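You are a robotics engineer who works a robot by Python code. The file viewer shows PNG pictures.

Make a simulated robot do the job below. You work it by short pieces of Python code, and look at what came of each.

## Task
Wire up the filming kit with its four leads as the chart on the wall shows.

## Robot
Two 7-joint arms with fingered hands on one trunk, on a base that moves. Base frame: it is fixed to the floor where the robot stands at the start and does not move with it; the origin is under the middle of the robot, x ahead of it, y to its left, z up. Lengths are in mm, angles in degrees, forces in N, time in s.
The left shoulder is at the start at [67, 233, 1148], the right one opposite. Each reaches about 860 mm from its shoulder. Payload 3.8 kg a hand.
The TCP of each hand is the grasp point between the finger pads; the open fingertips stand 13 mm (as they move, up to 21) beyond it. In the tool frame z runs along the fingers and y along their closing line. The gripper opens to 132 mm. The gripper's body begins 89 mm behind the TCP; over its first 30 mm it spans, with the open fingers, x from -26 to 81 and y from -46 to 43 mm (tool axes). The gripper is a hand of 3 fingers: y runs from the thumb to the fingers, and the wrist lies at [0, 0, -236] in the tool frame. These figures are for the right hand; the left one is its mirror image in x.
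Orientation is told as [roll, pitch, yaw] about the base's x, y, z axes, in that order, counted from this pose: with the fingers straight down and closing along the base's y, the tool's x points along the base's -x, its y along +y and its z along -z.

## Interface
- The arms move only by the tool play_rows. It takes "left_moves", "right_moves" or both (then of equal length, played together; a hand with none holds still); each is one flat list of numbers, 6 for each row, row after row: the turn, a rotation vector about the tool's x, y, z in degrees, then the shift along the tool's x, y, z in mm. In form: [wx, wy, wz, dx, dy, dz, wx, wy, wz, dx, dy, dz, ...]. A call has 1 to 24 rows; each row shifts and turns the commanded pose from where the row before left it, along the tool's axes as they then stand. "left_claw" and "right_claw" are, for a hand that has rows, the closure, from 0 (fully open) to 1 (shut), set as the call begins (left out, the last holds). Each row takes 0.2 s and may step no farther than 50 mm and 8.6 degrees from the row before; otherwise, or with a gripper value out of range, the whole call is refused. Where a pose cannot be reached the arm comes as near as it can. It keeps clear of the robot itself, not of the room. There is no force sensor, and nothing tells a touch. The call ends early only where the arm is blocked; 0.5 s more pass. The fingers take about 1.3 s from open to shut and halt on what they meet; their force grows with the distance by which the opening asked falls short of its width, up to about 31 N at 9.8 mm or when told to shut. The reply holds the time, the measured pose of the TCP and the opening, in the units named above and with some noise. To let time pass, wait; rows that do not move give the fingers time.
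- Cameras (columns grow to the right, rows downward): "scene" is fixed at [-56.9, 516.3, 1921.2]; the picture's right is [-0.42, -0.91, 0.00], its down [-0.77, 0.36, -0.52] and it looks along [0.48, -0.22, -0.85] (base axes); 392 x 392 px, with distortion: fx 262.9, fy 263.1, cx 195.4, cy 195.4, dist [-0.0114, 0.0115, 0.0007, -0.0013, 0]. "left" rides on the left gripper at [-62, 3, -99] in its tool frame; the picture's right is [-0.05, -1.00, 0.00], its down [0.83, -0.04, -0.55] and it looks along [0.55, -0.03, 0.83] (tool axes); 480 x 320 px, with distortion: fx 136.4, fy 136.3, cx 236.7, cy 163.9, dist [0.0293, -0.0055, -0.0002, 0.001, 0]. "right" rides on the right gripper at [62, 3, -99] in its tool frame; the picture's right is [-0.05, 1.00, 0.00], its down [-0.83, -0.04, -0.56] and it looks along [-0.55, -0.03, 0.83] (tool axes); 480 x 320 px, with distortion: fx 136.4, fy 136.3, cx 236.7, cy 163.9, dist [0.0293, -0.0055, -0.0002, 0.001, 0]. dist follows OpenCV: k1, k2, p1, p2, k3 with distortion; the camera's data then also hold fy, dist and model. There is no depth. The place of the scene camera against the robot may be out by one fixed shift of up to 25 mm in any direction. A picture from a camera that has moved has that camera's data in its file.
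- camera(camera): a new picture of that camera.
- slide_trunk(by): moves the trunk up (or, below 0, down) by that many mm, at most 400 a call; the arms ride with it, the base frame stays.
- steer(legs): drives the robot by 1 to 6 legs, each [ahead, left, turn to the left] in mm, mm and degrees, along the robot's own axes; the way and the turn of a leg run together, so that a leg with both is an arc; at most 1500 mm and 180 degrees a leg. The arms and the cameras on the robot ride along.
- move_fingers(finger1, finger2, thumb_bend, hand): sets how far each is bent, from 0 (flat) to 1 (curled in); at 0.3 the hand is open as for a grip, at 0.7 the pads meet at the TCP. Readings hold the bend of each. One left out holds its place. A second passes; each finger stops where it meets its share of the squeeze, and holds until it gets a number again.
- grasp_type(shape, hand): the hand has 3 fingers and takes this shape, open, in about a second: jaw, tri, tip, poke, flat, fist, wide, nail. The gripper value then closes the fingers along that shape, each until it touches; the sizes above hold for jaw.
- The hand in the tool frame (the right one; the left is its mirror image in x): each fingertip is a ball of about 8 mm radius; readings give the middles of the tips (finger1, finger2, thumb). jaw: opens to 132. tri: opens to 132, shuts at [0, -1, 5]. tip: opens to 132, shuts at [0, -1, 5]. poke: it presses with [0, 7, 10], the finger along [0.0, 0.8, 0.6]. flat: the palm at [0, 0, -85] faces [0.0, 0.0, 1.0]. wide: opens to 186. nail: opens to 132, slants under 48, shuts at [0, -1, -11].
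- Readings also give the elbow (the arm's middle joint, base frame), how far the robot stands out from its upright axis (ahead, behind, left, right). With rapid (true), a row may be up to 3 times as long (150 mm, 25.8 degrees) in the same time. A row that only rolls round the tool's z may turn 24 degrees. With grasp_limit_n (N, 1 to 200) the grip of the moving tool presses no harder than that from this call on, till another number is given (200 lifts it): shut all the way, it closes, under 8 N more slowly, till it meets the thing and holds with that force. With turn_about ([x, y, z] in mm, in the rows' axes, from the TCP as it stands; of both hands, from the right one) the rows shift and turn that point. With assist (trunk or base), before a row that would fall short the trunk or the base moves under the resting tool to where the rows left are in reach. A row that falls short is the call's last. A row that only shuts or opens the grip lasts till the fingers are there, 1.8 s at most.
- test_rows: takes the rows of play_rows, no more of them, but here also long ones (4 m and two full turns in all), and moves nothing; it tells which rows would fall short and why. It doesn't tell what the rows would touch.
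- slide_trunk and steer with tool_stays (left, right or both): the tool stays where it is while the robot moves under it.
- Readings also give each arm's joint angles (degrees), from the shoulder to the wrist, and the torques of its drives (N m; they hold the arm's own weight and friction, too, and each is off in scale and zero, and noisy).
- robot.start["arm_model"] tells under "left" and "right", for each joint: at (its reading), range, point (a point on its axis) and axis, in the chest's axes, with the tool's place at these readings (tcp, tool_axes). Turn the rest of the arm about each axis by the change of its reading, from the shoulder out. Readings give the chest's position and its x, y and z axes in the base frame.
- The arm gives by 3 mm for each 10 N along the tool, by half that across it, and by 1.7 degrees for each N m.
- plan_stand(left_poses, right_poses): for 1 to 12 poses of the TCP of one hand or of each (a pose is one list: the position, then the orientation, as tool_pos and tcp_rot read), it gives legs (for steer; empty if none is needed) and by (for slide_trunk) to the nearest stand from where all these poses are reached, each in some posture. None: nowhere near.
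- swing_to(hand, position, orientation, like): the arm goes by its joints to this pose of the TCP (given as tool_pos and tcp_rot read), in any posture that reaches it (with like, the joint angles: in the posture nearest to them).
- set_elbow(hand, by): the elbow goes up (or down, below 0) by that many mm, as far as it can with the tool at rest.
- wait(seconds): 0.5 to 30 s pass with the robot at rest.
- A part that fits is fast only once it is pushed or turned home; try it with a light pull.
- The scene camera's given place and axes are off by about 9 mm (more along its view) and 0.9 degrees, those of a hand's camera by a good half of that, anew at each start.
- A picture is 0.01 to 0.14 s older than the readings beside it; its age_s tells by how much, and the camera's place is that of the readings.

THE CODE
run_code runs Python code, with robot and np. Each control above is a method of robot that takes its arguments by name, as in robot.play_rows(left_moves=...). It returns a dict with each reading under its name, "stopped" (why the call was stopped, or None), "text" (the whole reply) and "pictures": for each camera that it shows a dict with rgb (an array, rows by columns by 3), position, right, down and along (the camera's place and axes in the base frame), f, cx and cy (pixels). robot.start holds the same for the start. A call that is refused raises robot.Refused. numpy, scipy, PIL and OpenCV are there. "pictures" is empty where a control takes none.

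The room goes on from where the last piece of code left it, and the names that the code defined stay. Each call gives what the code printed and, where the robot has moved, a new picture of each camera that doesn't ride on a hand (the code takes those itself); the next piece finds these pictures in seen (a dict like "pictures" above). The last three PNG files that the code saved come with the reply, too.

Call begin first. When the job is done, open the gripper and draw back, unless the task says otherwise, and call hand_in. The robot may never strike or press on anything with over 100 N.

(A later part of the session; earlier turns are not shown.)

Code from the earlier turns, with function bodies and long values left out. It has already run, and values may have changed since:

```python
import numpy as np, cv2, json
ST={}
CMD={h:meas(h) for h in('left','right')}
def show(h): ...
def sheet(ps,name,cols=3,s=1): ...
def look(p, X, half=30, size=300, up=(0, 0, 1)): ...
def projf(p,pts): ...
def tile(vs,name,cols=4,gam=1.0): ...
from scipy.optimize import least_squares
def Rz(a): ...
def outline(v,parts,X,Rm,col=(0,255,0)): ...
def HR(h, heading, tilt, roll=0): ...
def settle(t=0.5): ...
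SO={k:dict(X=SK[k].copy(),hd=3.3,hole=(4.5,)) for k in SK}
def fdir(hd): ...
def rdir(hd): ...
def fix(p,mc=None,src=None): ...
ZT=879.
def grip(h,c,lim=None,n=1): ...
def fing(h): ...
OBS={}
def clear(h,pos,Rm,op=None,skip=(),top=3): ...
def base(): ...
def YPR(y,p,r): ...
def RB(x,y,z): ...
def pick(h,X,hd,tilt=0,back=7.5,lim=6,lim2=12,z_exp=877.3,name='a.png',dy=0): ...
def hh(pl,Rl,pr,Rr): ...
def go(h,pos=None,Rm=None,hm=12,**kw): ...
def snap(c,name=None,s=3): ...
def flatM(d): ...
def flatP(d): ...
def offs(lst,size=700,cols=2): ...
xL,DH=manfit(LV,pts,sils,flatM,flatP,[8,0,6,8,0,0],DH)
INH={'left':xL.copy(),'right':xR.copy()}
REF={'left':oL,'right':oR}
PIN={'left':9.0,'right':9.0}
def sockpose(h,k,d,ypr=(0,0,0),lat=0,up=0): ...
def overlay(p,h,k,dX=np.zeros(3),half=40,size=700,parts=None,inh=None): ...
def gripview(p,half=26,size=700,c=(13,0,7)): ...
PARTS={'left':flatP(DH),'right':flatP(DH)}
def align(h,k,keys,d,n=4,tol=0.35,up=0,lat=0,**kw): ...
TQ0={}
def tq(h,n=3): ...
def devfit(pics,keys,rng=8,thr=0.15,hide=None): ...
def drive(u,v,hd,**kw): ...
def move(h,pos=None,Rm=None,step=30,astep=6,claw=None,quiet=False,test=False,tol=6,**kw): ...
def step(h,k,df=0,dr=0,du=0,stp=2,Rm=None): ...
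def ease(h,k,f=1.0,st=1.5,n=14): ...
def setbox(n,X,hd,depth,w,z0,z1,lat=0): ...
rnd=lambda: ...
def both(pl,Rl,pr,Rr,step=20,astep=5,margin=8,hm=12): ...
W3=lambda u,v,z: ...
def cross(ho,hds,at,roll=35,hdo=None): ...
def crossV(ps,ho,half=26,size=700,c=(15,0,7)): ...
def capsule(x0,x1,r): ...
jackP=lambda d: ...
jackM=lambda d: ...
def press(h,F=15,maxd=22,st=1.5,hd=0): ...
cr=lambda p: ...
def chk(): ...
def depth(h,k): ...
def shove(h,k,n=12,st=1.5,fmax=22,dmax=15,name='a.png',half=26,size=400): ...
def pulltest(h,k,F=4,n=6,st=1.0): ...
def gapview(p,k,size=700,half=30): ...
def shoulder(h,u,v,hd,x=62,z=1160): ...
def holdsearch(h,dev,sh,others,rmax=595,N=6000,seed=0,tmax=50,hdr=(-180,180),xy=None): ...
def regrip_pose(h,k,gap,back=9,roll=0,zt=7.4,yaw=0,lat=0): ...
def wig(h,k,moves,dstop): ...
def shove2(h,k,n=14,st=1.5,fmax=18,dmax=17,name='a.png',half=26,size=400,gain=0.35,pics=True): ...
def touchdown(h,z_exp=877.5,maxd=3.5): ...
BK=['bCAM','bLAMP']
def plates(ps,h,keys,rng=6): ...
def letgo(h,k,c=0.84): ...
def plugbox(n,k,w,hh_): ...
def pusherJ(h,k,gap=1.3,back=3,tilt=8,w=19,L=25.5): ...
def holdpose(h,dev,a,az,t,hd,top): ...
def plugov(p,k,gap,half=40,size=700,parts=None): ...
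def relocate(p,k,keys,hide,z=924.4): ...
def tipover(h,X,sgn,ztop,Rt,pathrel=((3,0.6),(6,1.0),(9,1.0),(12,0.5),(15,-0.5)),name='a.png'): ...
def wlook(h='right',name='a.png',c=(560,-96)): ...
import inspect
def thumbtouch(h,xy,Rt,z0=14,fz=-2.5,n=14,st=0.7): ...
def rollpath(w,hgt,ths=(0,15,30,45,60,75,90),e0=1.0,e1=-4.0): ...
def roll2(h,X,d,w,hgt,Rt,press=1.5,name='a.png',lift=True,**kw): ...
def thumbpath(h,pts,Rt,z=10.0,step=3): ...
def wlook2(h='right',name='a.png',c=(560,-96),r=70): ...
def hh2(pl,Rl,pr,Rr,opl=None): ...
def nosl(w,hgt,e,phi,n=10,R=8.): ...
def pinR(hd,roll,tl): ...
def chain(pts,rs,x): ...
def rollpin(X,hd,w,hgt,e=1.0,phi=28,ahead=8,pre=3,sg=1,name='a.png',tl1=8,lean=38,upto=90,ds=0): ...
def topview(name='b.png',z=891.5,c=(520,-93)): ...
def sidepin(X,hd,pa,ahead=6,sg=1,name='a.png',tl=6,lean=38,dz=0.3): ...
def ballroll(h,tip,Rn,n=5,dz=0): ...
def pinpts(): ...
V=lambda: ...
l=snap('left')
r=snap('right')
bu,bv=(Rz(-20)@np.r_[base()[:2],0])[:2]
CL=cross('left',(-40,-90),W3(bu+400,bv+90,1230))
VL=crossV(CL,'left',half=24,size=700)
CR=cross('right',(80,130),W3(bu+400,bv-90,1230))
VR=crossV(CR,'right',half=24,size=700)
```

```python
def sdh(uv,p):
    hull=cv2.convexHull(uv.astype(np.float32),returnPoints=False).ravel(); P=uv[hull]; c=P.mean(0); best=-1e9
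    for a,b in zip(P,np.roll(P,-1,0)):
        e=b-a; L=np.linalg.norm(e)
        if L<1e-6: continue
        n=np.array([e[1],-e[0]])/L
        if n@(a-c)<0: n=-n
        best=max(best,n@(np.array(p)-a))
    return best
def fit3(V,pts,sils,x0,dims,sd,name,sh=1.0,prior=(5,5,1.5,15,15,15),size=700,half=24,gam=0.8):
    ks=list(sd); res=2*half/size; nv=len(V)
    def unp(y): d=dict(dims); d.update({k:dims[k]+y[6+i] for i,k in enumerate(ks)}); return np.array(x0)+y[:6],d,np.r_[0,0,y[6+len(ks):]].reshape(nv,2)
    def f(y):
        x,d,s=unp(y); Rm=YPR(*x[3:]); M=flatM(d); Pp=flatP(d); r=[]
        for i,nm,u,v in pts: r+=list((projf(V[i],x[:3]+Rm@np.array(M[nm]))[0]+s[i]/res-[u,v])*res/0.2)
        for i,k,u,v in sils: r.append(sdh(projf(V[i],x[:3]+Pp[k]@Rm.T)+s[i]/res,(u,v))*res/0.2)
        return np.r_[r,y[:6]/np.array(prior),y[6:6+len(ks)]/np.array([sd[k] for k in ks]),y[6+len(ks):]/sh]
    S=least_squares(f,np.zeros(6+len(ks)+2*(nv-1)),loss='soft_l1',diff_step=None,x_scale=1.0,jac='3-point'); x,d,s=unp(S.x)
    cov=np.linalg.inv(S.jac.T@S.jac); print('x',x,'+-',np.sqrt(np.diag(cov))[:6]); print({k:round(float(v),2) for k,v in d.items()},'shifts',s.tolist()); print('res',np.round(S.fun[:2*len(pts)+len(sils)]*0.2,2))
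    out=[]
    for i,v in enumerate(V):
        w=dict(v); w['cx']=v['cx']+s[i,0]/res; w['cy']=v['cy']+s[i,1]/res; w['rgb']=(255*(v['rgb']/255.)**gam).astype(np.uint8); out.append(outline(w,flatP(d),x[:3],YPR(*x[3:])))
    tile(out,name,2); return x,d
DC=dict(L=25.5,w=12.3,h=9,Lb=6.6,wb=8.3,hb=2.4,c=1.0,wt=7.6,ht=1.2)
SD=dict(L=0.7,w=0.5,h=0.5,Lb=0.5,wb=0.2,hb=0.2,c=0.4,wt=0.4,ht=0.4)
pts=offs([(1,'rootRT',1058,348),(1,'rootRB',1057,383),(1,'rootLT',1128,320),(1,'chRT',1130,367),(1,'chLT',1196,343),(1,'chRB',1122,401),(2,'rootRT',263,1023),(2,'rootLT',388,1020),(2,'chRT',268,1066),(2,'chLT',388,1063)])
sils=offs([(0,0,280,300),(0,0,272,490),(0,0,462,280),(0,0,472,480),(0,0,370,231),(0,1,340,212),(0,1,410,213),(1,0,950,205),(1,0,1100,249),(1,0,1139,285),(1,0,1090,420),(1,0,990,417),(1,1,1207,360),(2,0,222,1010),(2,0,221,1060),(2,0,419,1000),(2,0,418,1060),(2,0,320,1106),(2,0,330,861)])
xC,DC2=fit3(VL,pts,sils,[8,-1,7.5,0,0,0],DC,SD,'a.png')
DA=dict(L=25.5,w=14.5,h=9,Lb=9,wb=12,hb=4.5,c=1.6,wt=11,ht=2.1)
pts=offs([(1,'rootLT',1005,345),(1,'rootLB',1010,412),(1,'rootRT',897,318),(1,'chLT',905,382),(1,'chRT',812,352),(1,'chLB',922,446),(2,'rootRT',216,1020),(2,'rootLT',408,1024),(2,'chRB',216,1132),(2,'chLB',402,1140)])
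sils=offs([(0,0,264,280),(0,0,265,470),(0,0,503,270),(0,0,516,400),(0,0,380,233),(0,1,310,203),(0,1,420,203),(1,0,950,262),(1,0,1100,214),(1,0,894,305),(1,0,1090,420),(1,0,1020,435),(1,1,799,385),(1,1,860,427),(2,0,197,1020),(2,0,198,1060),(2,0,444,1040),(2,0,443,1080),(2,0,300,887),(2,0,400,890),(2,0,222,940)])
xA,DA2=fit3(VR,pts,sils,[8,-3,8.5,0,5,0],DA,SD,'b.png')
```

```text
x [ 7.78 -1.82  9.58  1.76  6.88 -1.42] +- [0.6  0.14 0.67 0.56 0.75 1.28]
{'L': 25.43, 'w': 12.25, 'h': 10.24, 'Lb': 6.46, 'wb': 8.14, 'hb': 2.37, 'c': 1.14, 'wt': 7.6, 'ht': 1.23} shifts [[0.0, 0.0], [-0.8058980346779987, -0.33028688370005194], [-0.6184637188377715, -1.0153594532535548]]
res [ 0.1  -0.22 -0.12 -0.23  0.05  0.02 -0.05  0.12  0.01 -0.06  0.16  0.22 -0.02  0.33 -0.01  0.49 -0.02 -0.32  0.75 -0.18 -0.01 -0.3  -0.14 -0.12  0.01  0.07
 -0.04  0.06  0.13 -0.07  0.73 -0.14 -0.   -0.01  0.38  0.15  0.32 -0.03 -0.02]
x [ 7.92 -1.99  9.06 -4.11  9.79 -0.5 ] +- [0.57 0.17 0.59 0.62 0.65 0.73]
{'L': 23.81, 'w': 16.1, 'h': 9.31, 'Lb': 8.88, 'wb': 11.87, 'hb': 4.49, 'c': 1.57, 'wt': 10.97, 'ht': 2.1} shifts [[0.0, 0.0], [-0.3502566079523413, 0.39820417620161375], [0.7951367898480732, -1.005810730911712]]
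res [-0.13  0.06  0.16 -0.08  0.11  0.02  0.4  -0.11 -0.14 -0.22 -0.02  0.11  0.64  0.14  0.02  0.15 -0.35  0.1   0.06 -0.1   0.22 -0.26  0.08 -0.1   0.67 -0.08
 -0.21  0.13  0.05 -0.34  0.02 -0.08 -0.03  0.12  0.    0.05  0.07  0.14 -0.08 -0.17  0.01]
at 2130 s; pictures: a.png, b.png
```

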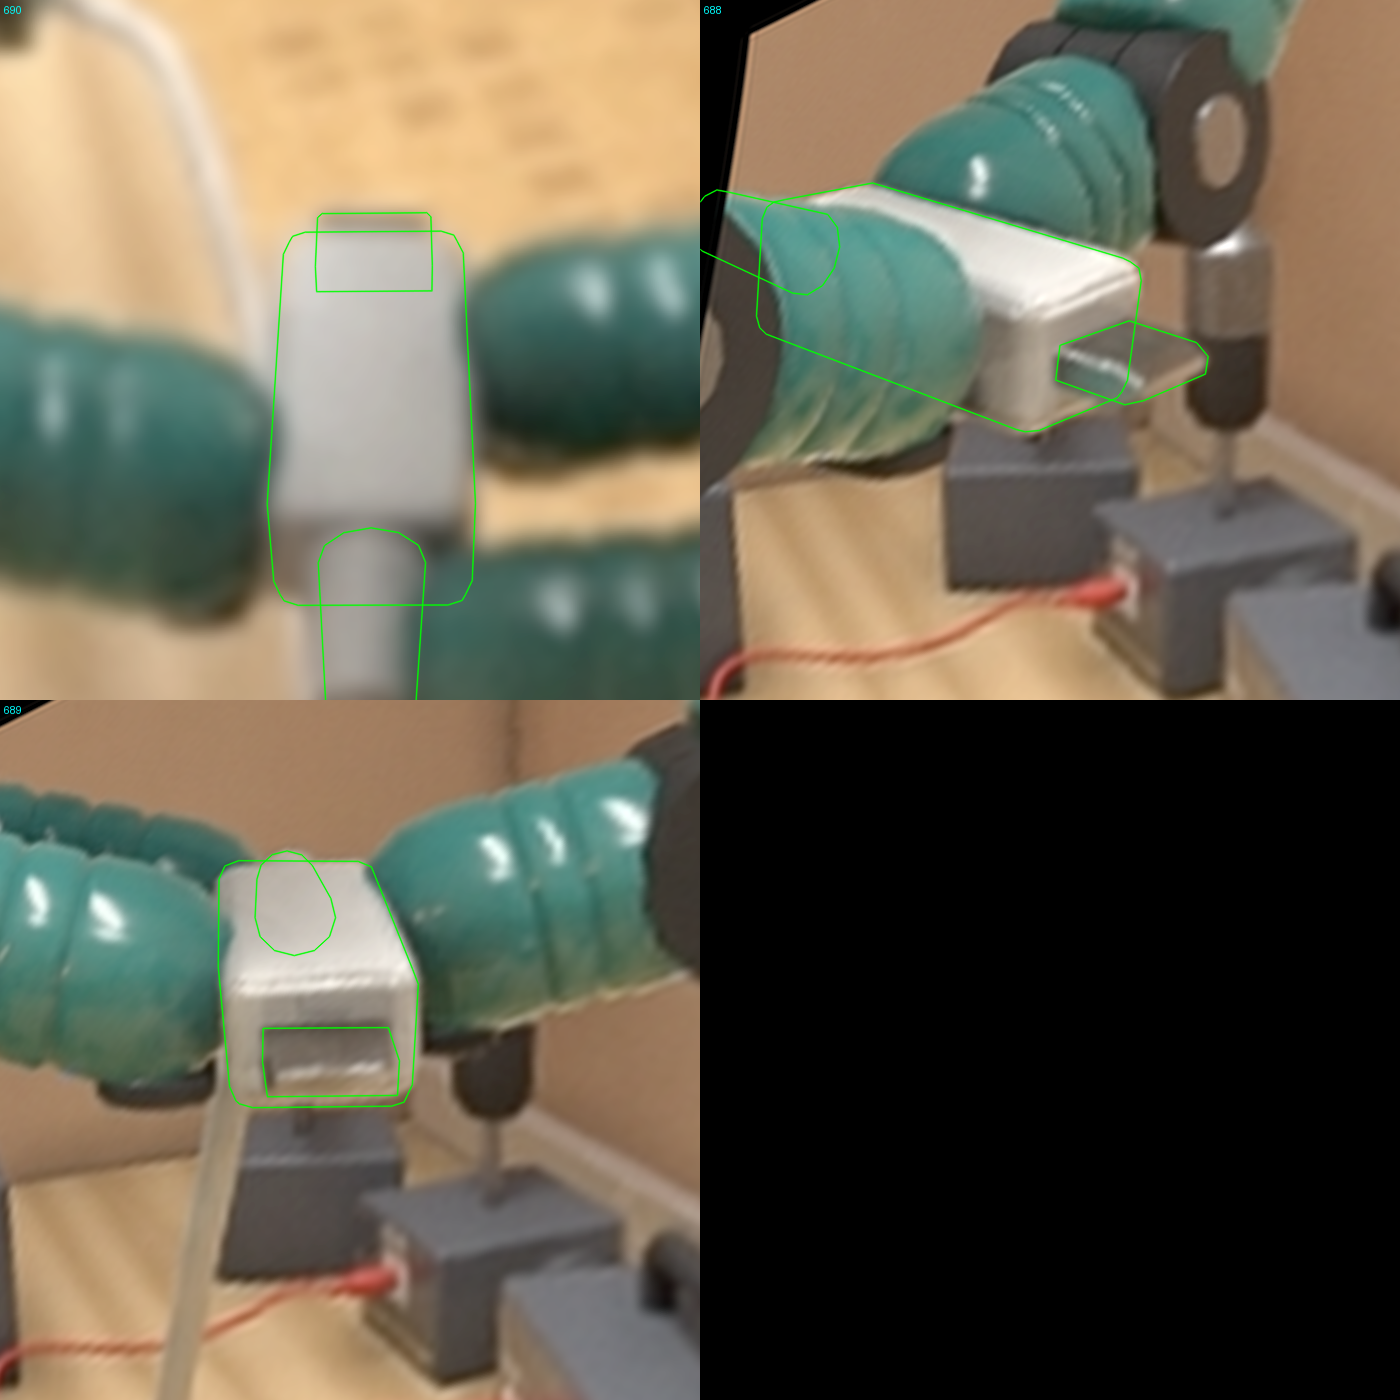

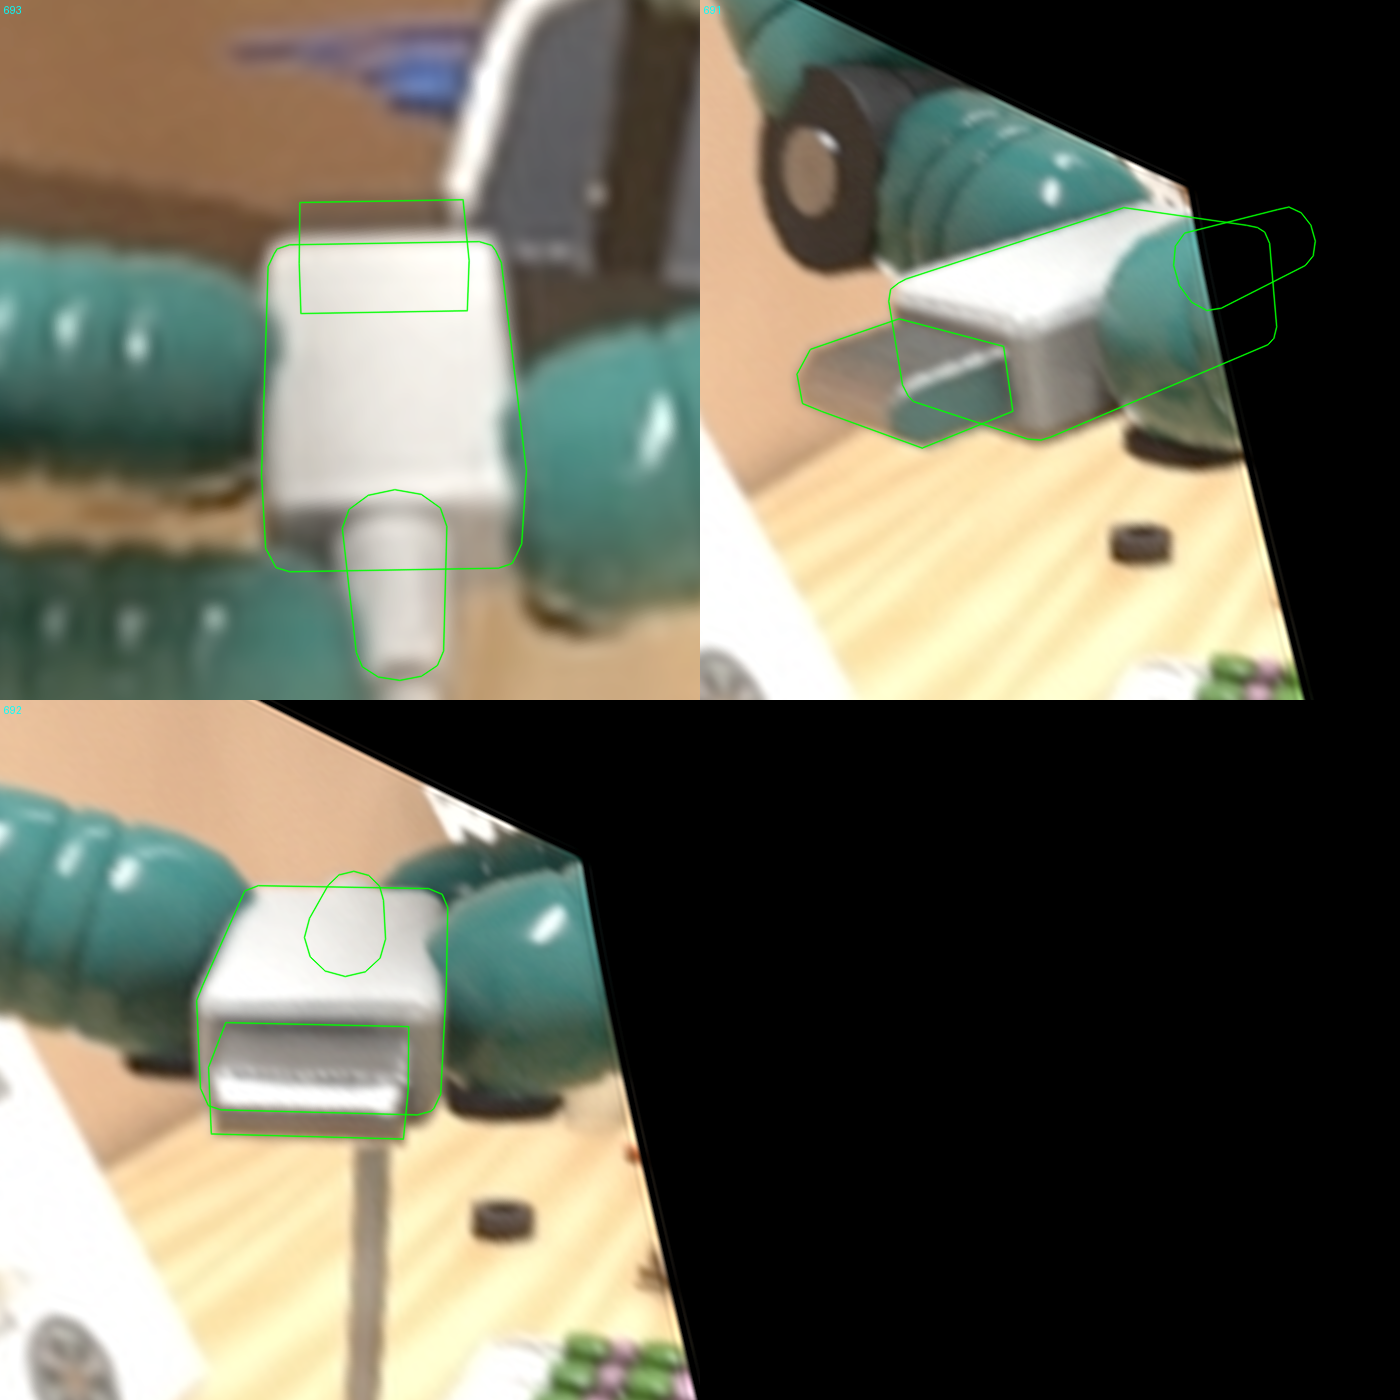

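```python
INH['left']=xC.copy(); INH['right']=xA.copy(); PIN['left']=DC2['Lb']; PIN['right']=DA2['Lb']; PARTS['left']=flatP(DC2); PARTS['right']=flatP(DA2)
REF['left']=CL[0]; REF['right']=CR[0]
both(RB(400,130,1280),HR('left',20,0),RB(400,-130,1280),HR('right',20,0),step=12,astep=4); print(chk())
drive(-140,-281,20); drive(-140,120,20); print(chk())
print({k:v for k,v in ST.items() if 'out' in k or 'stand' in k or 'chest' in k}); print(SO.keys(),SO['bLAMP'],SO.get('lamp'),BK)
l=snap('left'); r=snap('right'); sheet([l,r],'a.png',2,1.5); show('left'); show('right')
```

```text
{'left': (242, 'screen'), 'right': (328, 'bench')}
drive None [ -37.  -312.6   19.8] uv [-141.68 -281.09] arms (331, 'screen') (417, 'bench')
drive None [-178.    63.4   20.6] uv [-145.58  120.46] arms (165, 'wallL') (357, 'screen')
{'left': (165, 'wallL'), 'right': (357, 'screen')}
{'stands out': [449.0, 280.0, 427.0, 430.0], 'chest position': [-165.2, 72.1, 1144.7], 'chest axes': [[0.8944, 0.3349, -0.2964], [-0.3508, 0.9365, -0.0005], [0.2774, 0.1044, 0.9551]], "right joints allow a turn about the tool's z of": [210.0, -140.0], "left joints allow a turn about the tool's z of": [140.0, -210.0], 'left hand out of reach, approached as far as the arm can': 'row 1 (row 1: the arm is stretched; short by 3.0 mm and 0.0 degrees)', 'right hand out of reach, approached as far as the arm can': 'row 3 (row 3: the arm is stretched; short by 3.0 mm and 0.0 degrees)'}
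dict_keys(['cMIC', 'cPH', 'cPOW', 'cVID', 'mOUT', 'monIN', 'monOUT', 'bCAM', 'bLAMP', 'lamp']) {'X': array([185.5 , 570.16, 924.39]), 'hd': 15.8, 'hole': (14, 6)} {'X': array([393.73, 719.75, 921.68]), 'hd': 0, 'hole': (10, 4)} ['bCAM', 'bLAMP']
left pos [ 151.6  324.2 1280.3] rpy [  -0.2    0.1 -159.8] err [0. 0. 0.] [0. 0. 0.] open 8.9 j [152.9, 60.6, -90.1, 84.3, 133.8, -109.2, -29.7] elb [-73.7, 481.5, 1400.9]
right pos [ 242.9   82.8 1279. ] rpy [ 0.  -0.2 20.2] err [0. 0. 0.] [0. 0. 0.] open 8.7 j [158.1, 61.1, -98.4, 84.9, 137.0, -105.9, -32.5] elb [163.4, -189.6, 1413.7]
at 2143 s; pictures: scene, a.png
```

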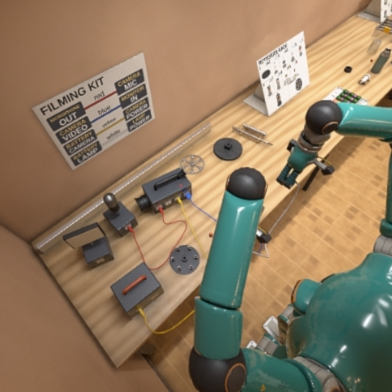

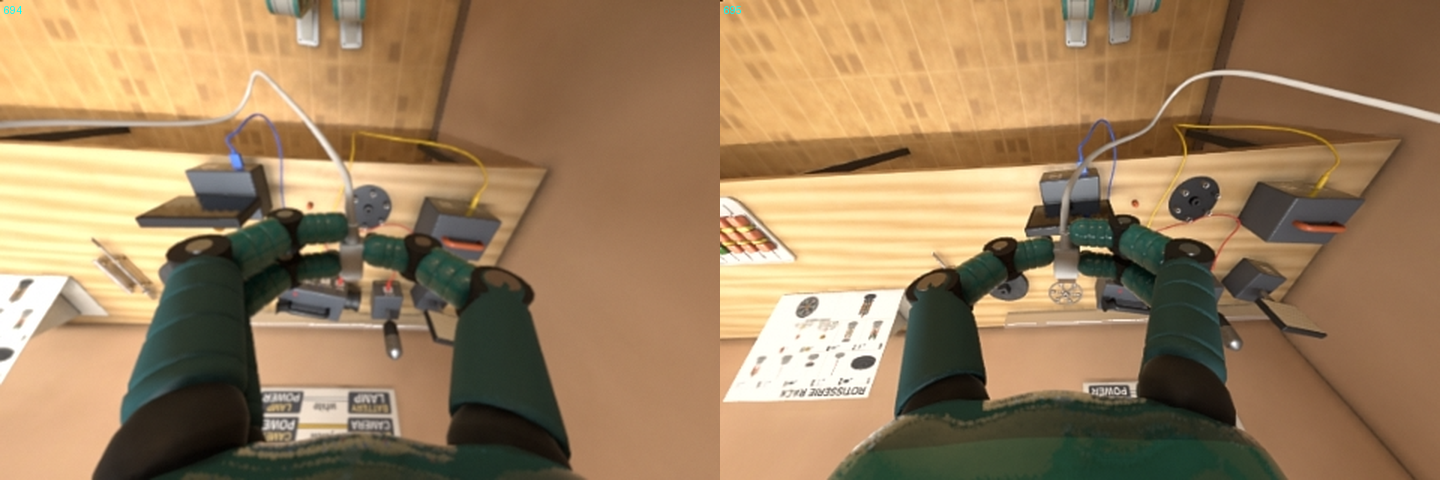

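```python
drive(-145,120,58); print(chk())
drive(-60,130,58); print(chk())
k='bLAMP'; h='right'
P,Rm=sockpose(h,k,30); print(P,(Rz(-20)@P)[:2],clear(h,*sockpose(h,k,-9),skip=('bench',)))
print((Rz(-20)@CMD['left'][0]),(Rz(-20)@CMD['right'][0]))
PLh=W3(110,500,1260); RLh=HR('left',50,0)
print(hh(PLh,RLh,P,Rm),hh(PLh,RLh,P+[0,0,200],Rm))
both(PLh,RLh,W3(300,380,1200),HR('right',30,5),step=12,astep=4); print(chk()); show('left'); show('right')
l=snap('left'); r=snap('right'); sheet([l,r],'a.png',2,1.5)
```

```text
drive None [-178.5   63.8   57.7] uv [-145.91  121.  ] arms (91, 'wallL') (228, 'screen')
{'left': (91, 'wallL'), 'right': (228, 'screen')}
drive None [-98.6 100.9  57.9] uv [-58.14 128.54] arms (81, 'wallL') (165, 'screen')
{'left': (81, 'wallL'), 'right': (165, 'screen')}
[129.02 555.74 914.1 ] [311.31 478.09] [(-0.3, 'bat'), (12.3, 'pBCAM'), (50.0, 'bathandle')]
[ 176.73  476.49 1279.  ] [ 334.73  271.17 1279.8 ]
127.20234273830883 68.7127081967796
{'left': (47, 'wallL'), 'right': (163, 'screen')}
left pos [ -66.3  508.9 1262.6] rpy [  -0.1    0.1 -129.9] err [1.34 1.43 2.6 ] [0.14 0.01 0.1 ] open 8.0 j [152.2, 73.5, -87.5, 98.0, 134.4, -110.0, -35.0] elb [-338.9, 510.7, 1376.2]
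right pos [ 153.7  460.8 1201.3] rpy [ 0.3 -5.1 30.1] err [1.76 1.11 1.3 ] [0.31 0.06 0.13] open 8.7 j [153.1, 45.4, -99.6, 84.0, 131.9, -91.9, 2.1] elb [276.9, 189.7, 1401.6]
at 2150 s; pictures: scene, a.png
```

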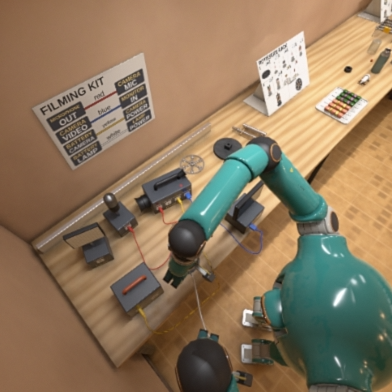

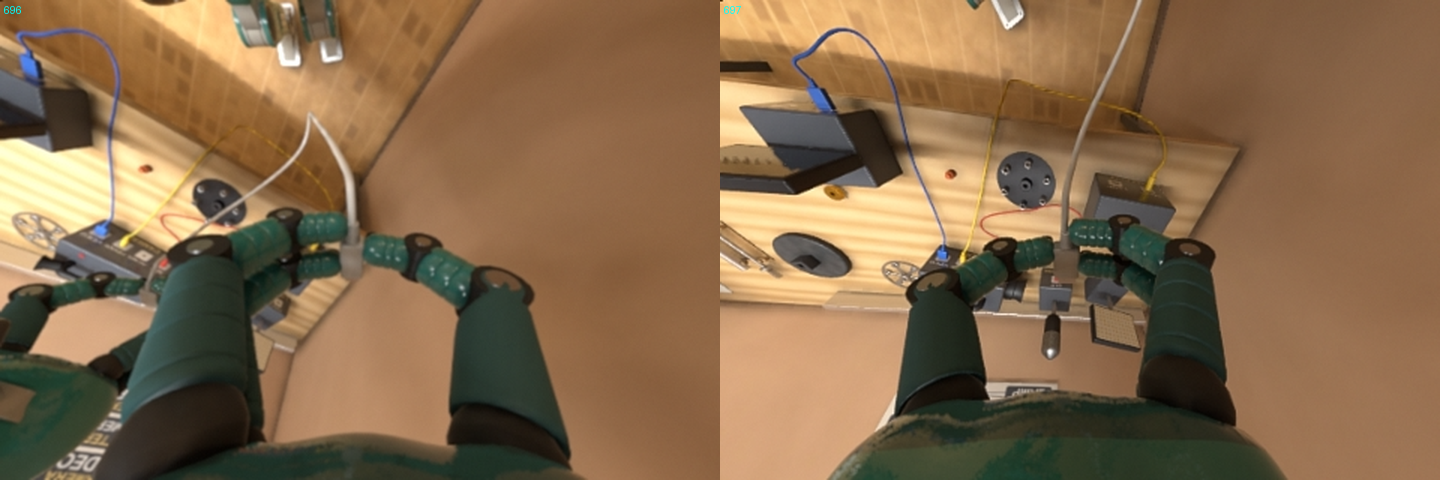

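```python
P,Rm=sockpose(h,k,35)
both(W3(100,490,1210),RLh,P+[0,0,130]-25*fdir(15.8),Rm,step=12,astep=4); print(chk())
both(W3(95,485,1180),RLh,P,Rm,step=8,astep=4,margin=5); print(chk()); settle(1)
p1=snap('right'); l=snap('left'); fing('left'); fing('right')
plates([p1],h,['bLAMP'])
tile([overlay(p1,h,k,parts=PARTS[h],half=50)],'b.png',1)
out=[]
for p in (l,p1):
    c=p['cam']; v=gripview(p,half=24,size=600); out.append(outline(v,PARTS[c],INH[c][:3],YPR(*INH[c][3:])))
tile(out,'a.png',2); sheet([l,p1],'c.png',2,1.5)
```

```text
{'left': (36, 'wallL'), 'right': (156, 'screen')}
{'left': (30, 'wallL'), 'right': (127, 'screen')}
left nail open 8.0 bend [0.73, 0.72, 0.88] tips [[-11.9, 11.9, -11.8], [12.0, 13.9, -10.4], [-0.3, -10.5, -12.2]]
right nail open 8.7 bend [0.74, 0.73, 0.56] tips [[12.4, 7.9, -10.6], [-12.3, 12.1, -10.8], [-0.1, -15.1, -12.0]]
698 [('bLAMP', (0.055, 0.0, array([-0.1, -1. ])))]
at 2159 s; pictures: scene, b.png, a.png, c.png
```

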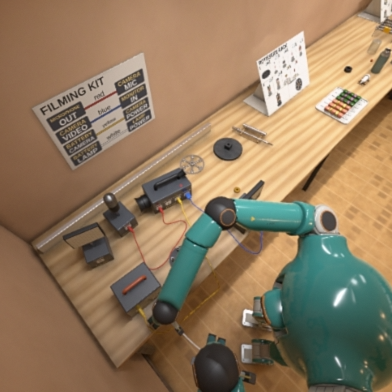

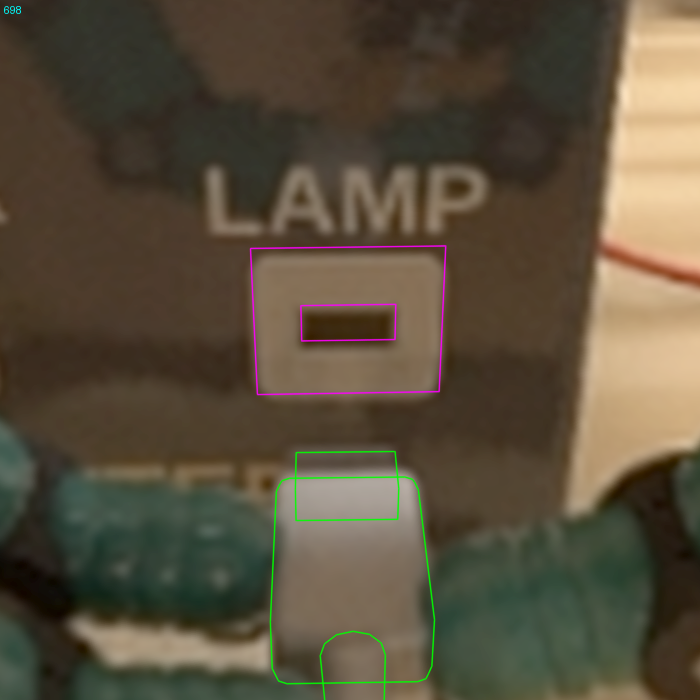

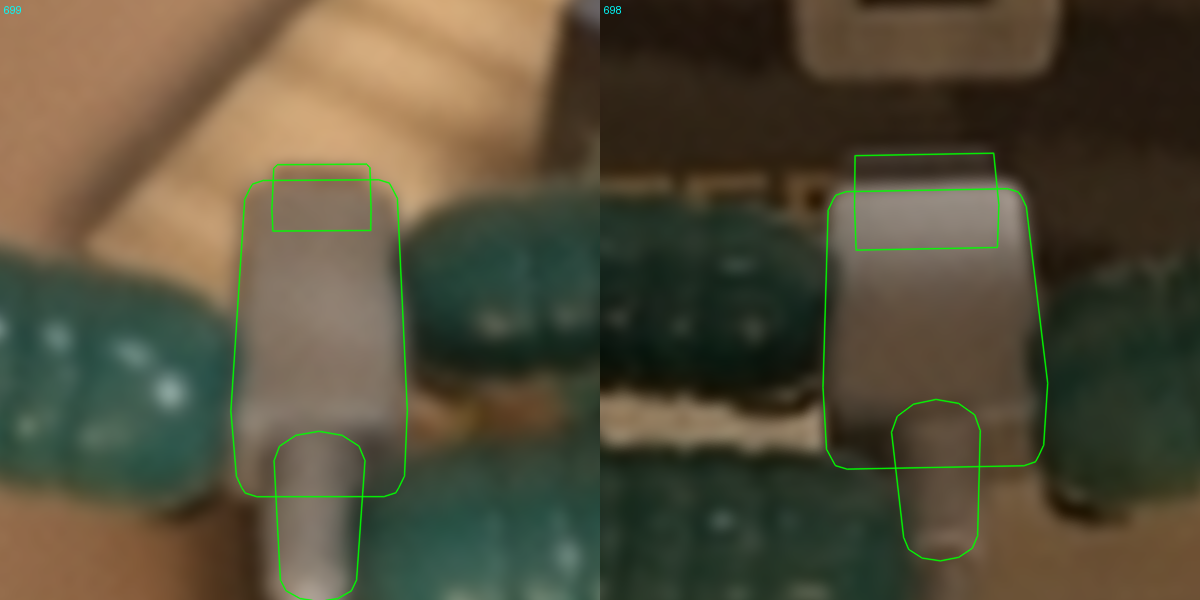

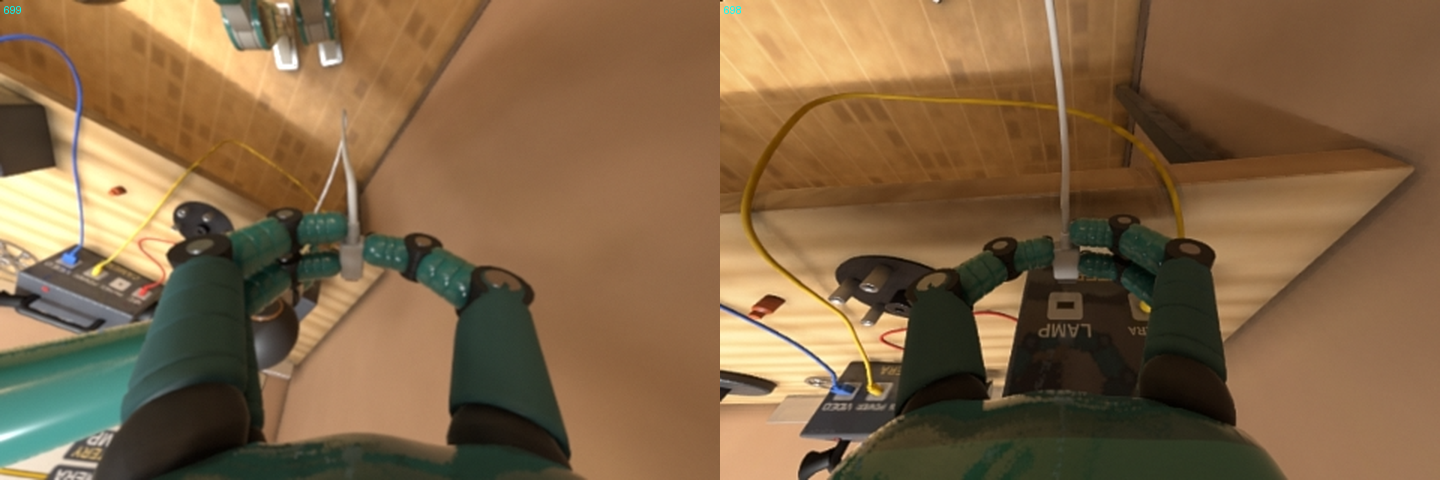

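```python
move(h,*sockpose(h,k,20),step=5,quiet=True); settle(); p2=snap(h); plates([p2],h,['bLAMP'])
devfit([p1,p2],['bLAMP'])
p3,e,dX=align(h,k,['bLAMP'],9); v3=overlay(p3,h,k,dX,parts=PARTS[h],half=26,size=600)
p4,e,dX=align(h,k,['bLAMP'],3.5); v4=overlay(p4,h,k,dX,parts=PARTS[h],half=26,size=600)
tile([v3,v4],'a.png',2); print(chk())
```

```text
700 [('bLAMP', (0.093, 0.12, array([ 0.2, -1.1])))]
[(698, 'bLAMP')] rms px 5.255352163647042e-10 {'bLAMP': array([183.67, 569.81, 924.39])} hd 15.8
pic 701 tip fwd/right/up [-17.81  -0.25   1.06] ang [-0.23 -0.17  0.31] dX(f,r,u) [-0.02  0.32 -0.04] ['bLAMP']
pic 702 tip fwd/right/up [-8.47 -0.08 -0.3 ] ang [-0.24 -0.17  0.32] dX(f,r,u) [0.03 0.54 0.04] ['bLAMP']
pic 703 tip fwd/right/up [-8.49 -0.13 -0.26] ang [-0.24 -0.17  0.32] dX(f,r,u) [0.04 0.59 0.07] ['bLAMP']
pic 704 tip fwd/right/up [-4.19 -0.08 -0.08] ang [-0.23 -0.17  0.32] dX(f,r,u) [0.03 0.51 0.05] ['bLAMP']
{'left': (30, 'wallL'), 'right': (121, 'bathandle')}
at 2165 s; pictures: scene, a.png
```

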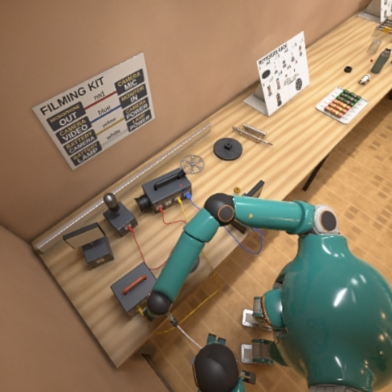

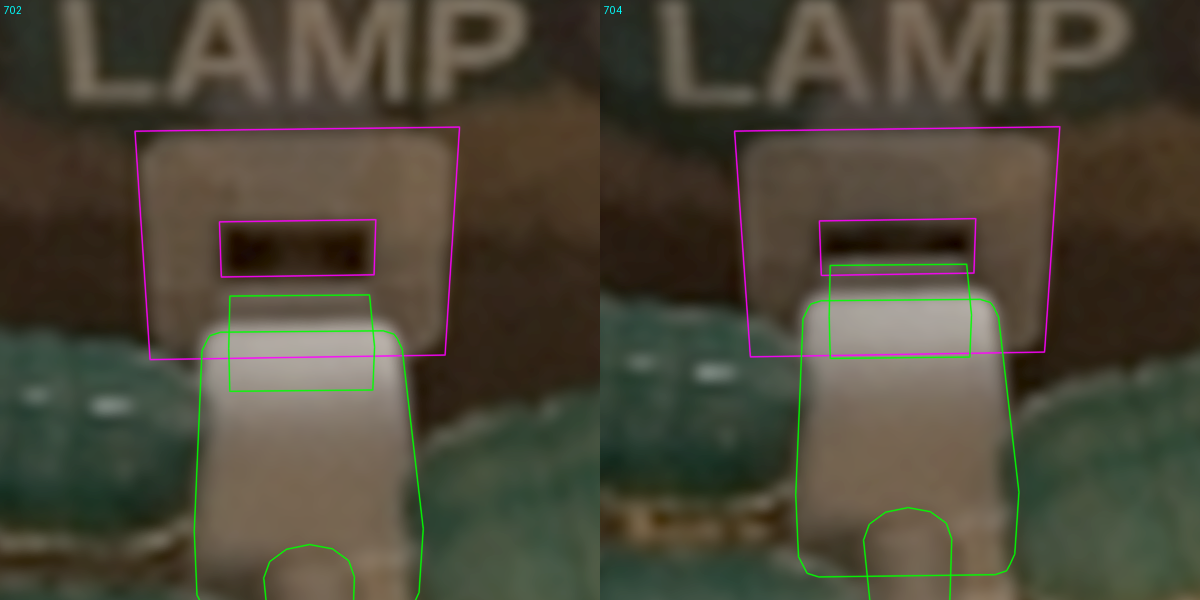

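```python
TQ0[h]=tq(h); shove2(h,k,n=10,st=1.3,fmax=6,dmax=10)
```

```text
F   0.5   0.1   0.1  depth  -1.8 -0.3 -1.2  holder moved  0.0 8.7
F   0.4   0.1  -0.1  depth  -0.7  0.1 -1.1  holder moved  0.0 8.7
F   1.2  -0.1  -0.1  depth   1.7  0.0 -0.6  holder moved -0.2 8.6
F   1.0   0.5   0.9  depth   1.8  0.0 -0.6  holder moved -0.2 8.6
F   2.9   0.3  -0.1  depth   2.2 -0.1 -0.4  holder moved -0.4 8.6
F   3.8   0.2  -0.1  depth   2.3  0.3  0.4  holder moved -0.4 8.6
F   5.1  -0.4  -0.5  depth   2.9 -0.0 -1.4  holder moved  0.3 8.7
F   5.9  -0.1  -0.6  depth   3.4  0.1 -1.9  holder moved  0.2 8.7
F   7.1  -0.2   0.5  depth   4.3  0.0 -1.2  holder moved  0.1 8.7
{'left': (30, 'wallL'), 'right': (114, 'bathandle')}
at 2171 s; pictures: scene, a.png
```

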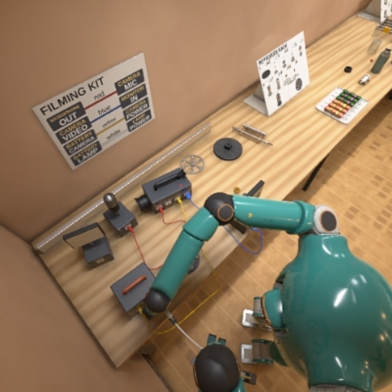

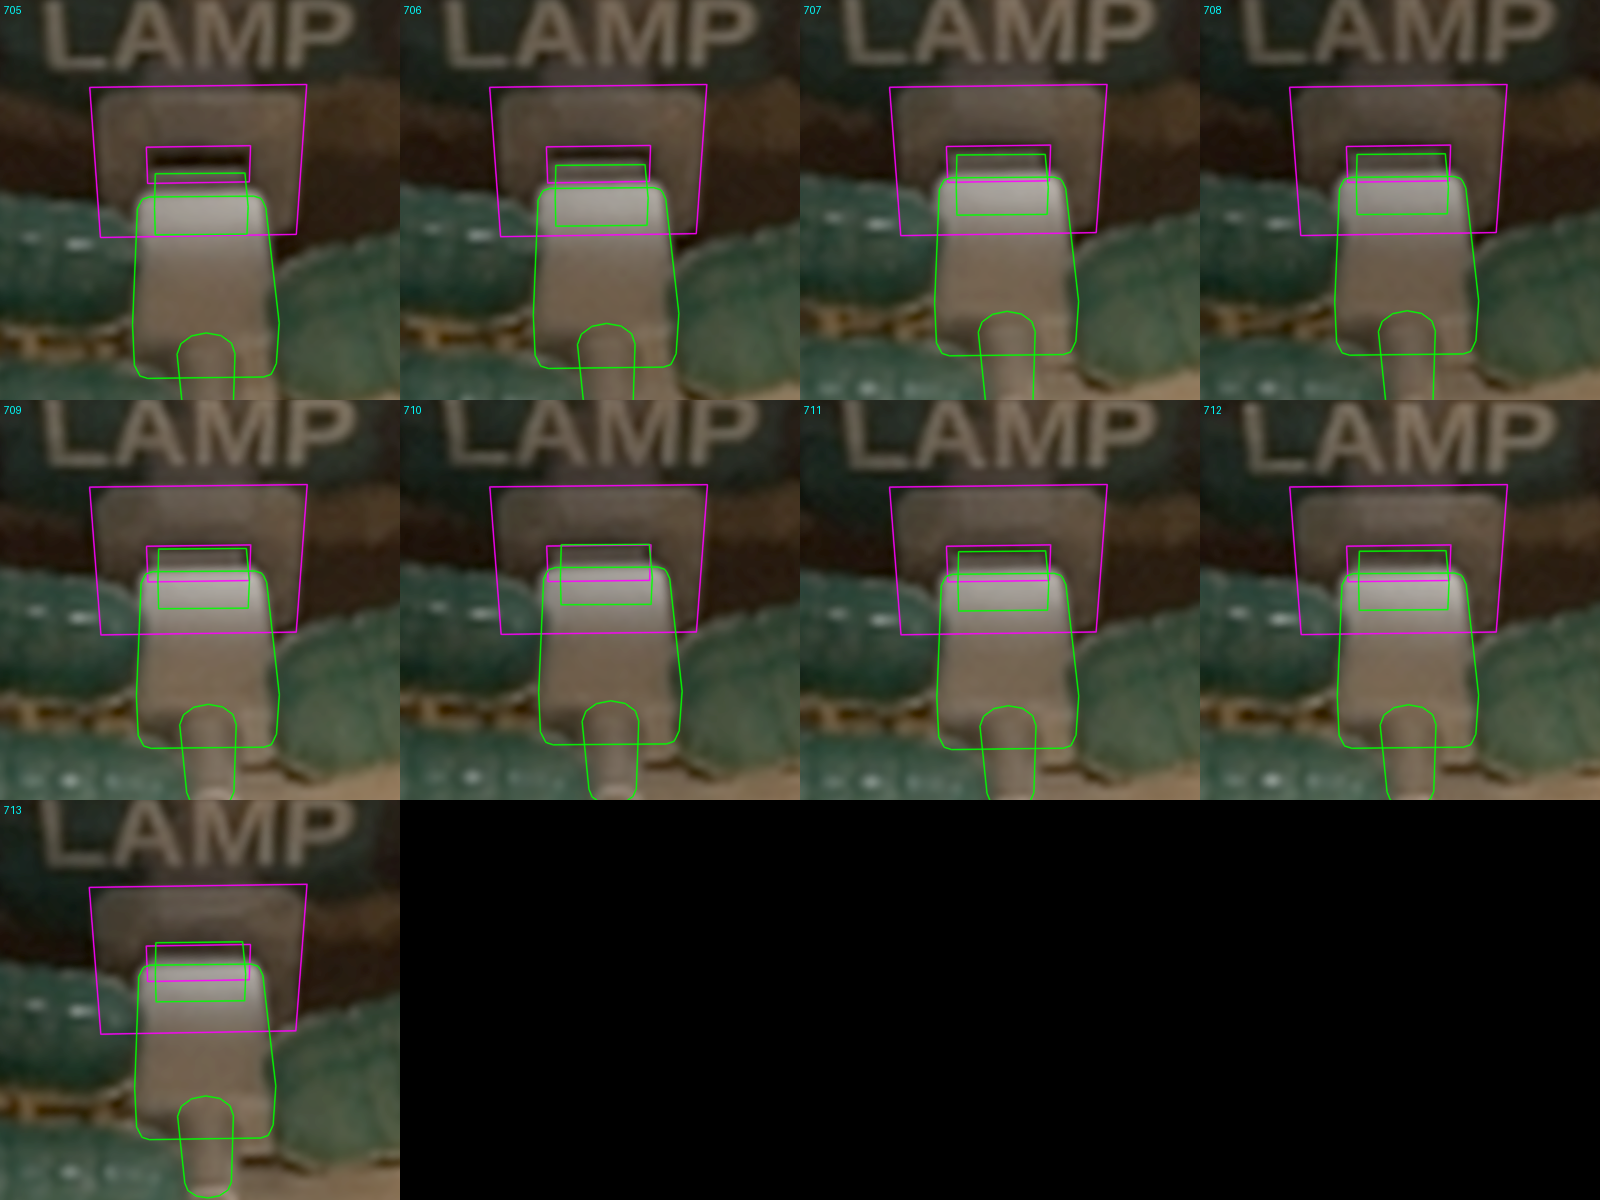

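```python
grip(h,1,lim=18); settle(1); fing(h); fing('left'); shove2(h,k,n=8,st=1.3,fmax=13,dmax=10.5)
```

```text
right nail open 8.1 bend [0.74, 0.73, 0.56] tips [[11.7, 8.9, -10.9], [-12.5, 12.0, -10.3], [0.0, -14.5, -12.6]]
left nail open 8.0 bend [0.73, 0.72, 0.88] tips [[-11.9, 11.9, -11.8], [12.0, 13.9, -10.4], [-0.2, -11.2, -13.3]]
F   8.1  -0.4   0.7  depth   5.8  0.8 -1.9  holder moved -0.1 8.1
F   9.6  -0.7   0.3  depth   5.0 -0.7 -0.3  holder moved -0.5 8.0
F  10.9  -0.4   0.2  depth   5.4 -0.4 -0.4  holder moved -2.1 8.0
F   9.3  -0.5   0.1  depth   9.0  0.8 -1.9  holder moved -1.6 8.0
F   8.9  -0.7  -0.2  depth  11.0 -1.4  0.1  holder moved -1.9 7.7
{'left': (31, 'wallL'), 'right': (110, 'bathandle')}
at 2177 s; pictures: scene, a.png
```

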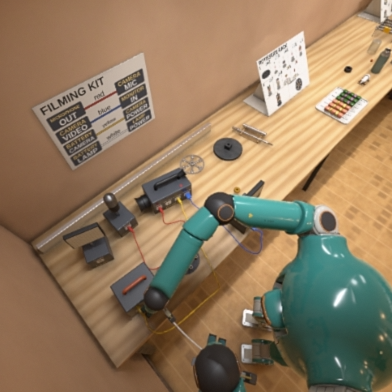

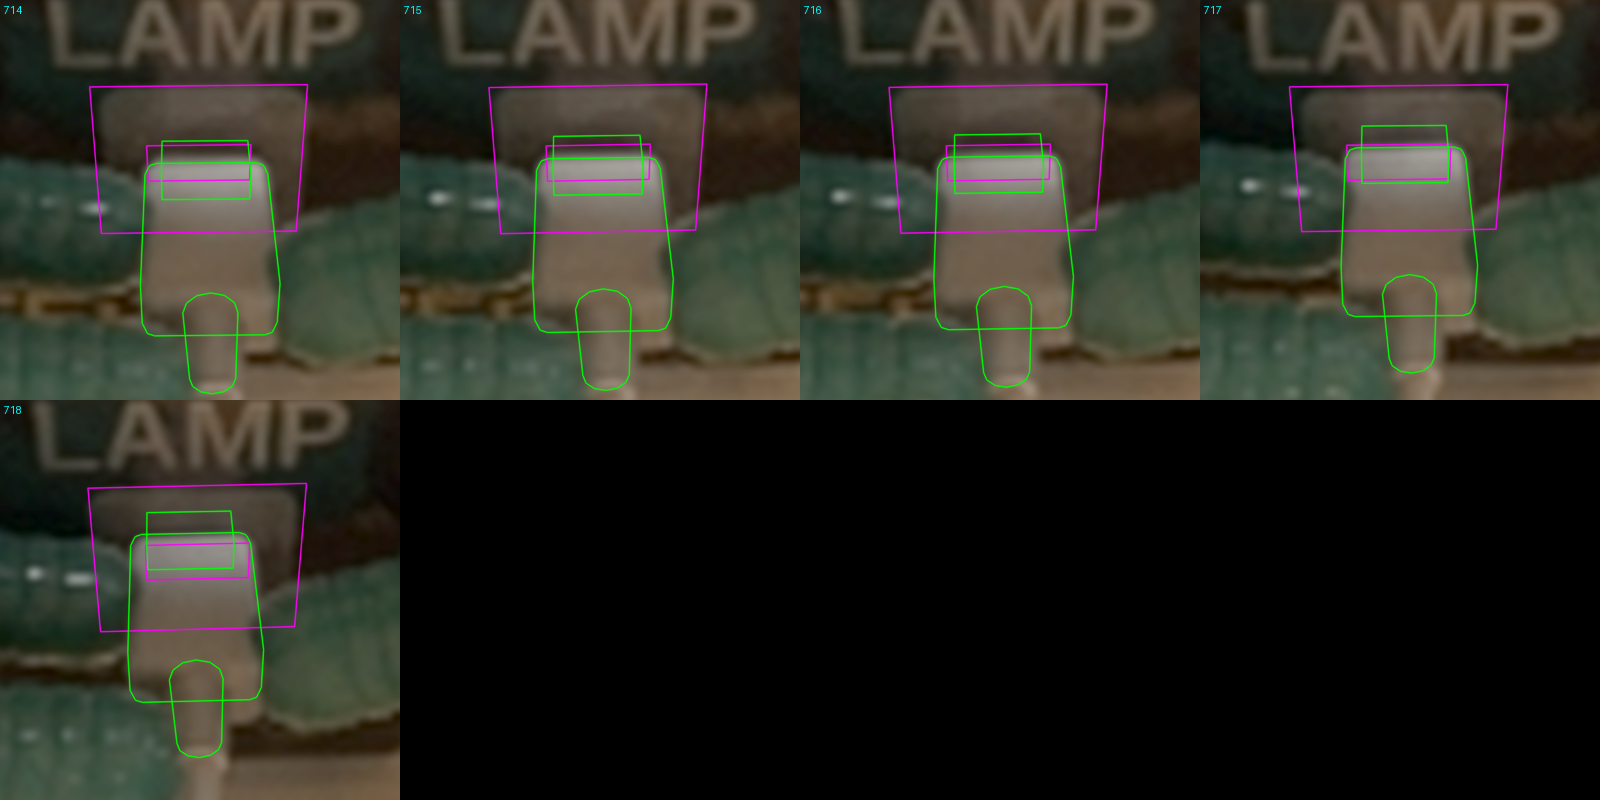

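```python
shove2(h,k,n=4,st=1.2,fmax=12,dmax=14,name='b.png')
ease(h,k); pp=pulltest(h,k,F=3.5,n=6); tile([overlay(pp,h,k,half=26,size=600),overlay(snap(h),h,k,half=26,size=600)],'a.png',2)
```

```text
F   9.4  -0.3   0.7  depth  11.1 -1.4 -0.3  holder moved -0.3 7.8
F  11.6  -0.1   1.1  depth  11.2 -1.5 -0.3  holder moved -0.5 7.8
F  14.0  -1.1  -0.4  depth  10.7 -0.2 -0.3  holder moved -0.9 8.0
{'left': (30, 'wallL'), 'right': (110, 'bathandle')}
ease [(12.6, -17.7), (9.9, -17.8), (7.2, -17.9), (5.1, -18.0), (4.3, -18.1), (0.3, -18.7)]
pull [(-1.9, 9.4), (-3.9, 9.1)]
back [(-1.9, 9.2), (-0.7, 9.3), (1.4, 9.4), (5.7, 9.7), (7.6, 9.9)]
ease [(5.6, -18.5), (3.6, -18.5), (3.4, -18.6), (0.7, -18.7)]
at 2186 s; pictures: scene, b.png, a.png
```

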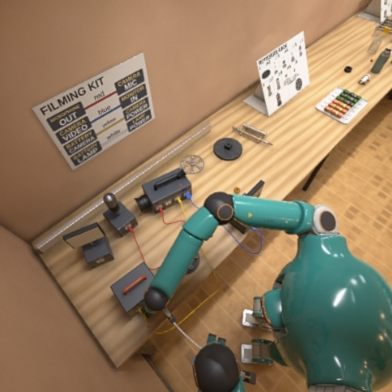

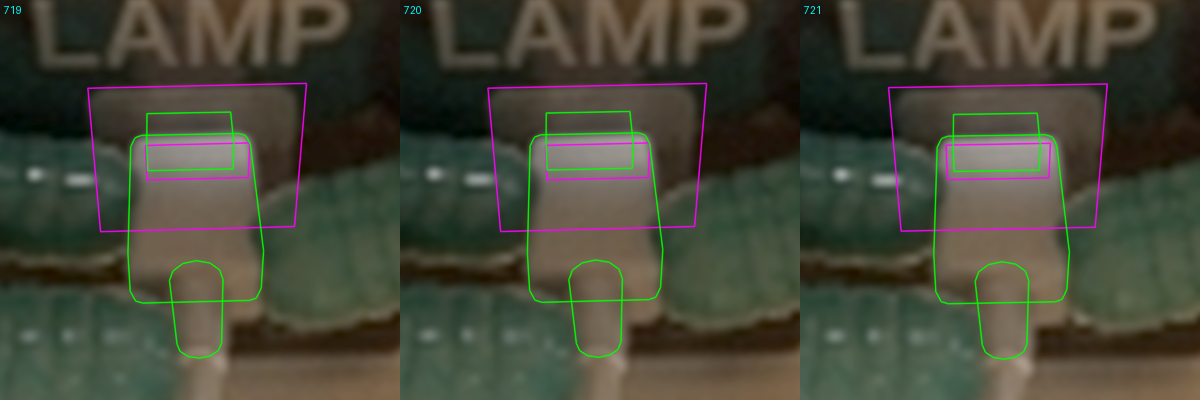

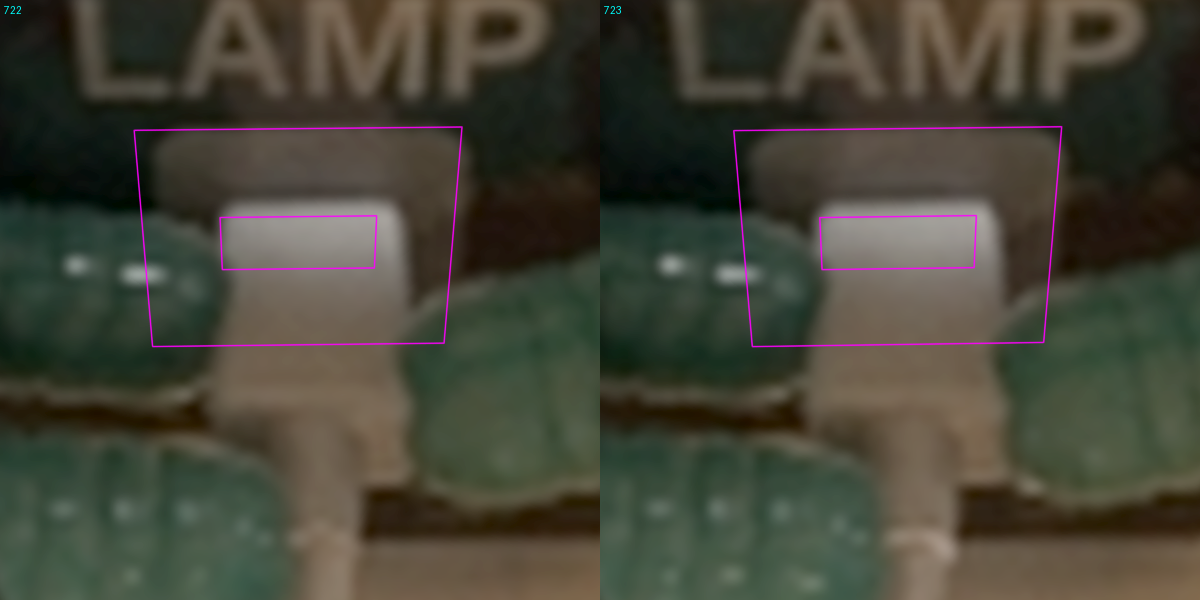

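```python
grip(h,0.81); settle(); fing(h); step(h,k,-1,1.5,0)
p=letgo(h,k,0.81)
OBS['pBLAMP']=dict(c=SO[k]['X']-22*fdir(15.8),R=Rz(15.8),h=np.array([22,9,6.]))
Pg=SO[k]['X']-45*fdir(15.8)+62*rdir(15.8)+[0,0,55]
print(clear(h,Pg,HR(h,15.8,0)), clear(h,Pg,HR(h,-74,0)))
tile([look(fix(p),SO[k]['X']-10*fdir(15.8),35,700)],'a.png',1,gam=0.7); print(chk())
```

```text
right nail open 25.4 bend [0.68, 0.68, 0.52] tips [[11.8, 20.8, -10.9], [-11.5, 21.4, -11.6], [0.0, -21.5, -11.3]]
right nail open 25.4 bend [0.68, 0.68, 0.52] tips [[11.8, 20.8, -10.9], [-11.5, 21.4, -11.6], [0.0, -21.5, -11.3]]
[(23.8, 'bat'), (54.3, 'pBLAMP'), (65.5, 'bathandle')] [(6.5, 'bat'), (34.7, 'bathandle'), (64.6, 'pBLAMP')]
{'left': (32, 'wallL'), 'right': (132, 'screen')}
at 2191 s; pictures: scene, a.png
```

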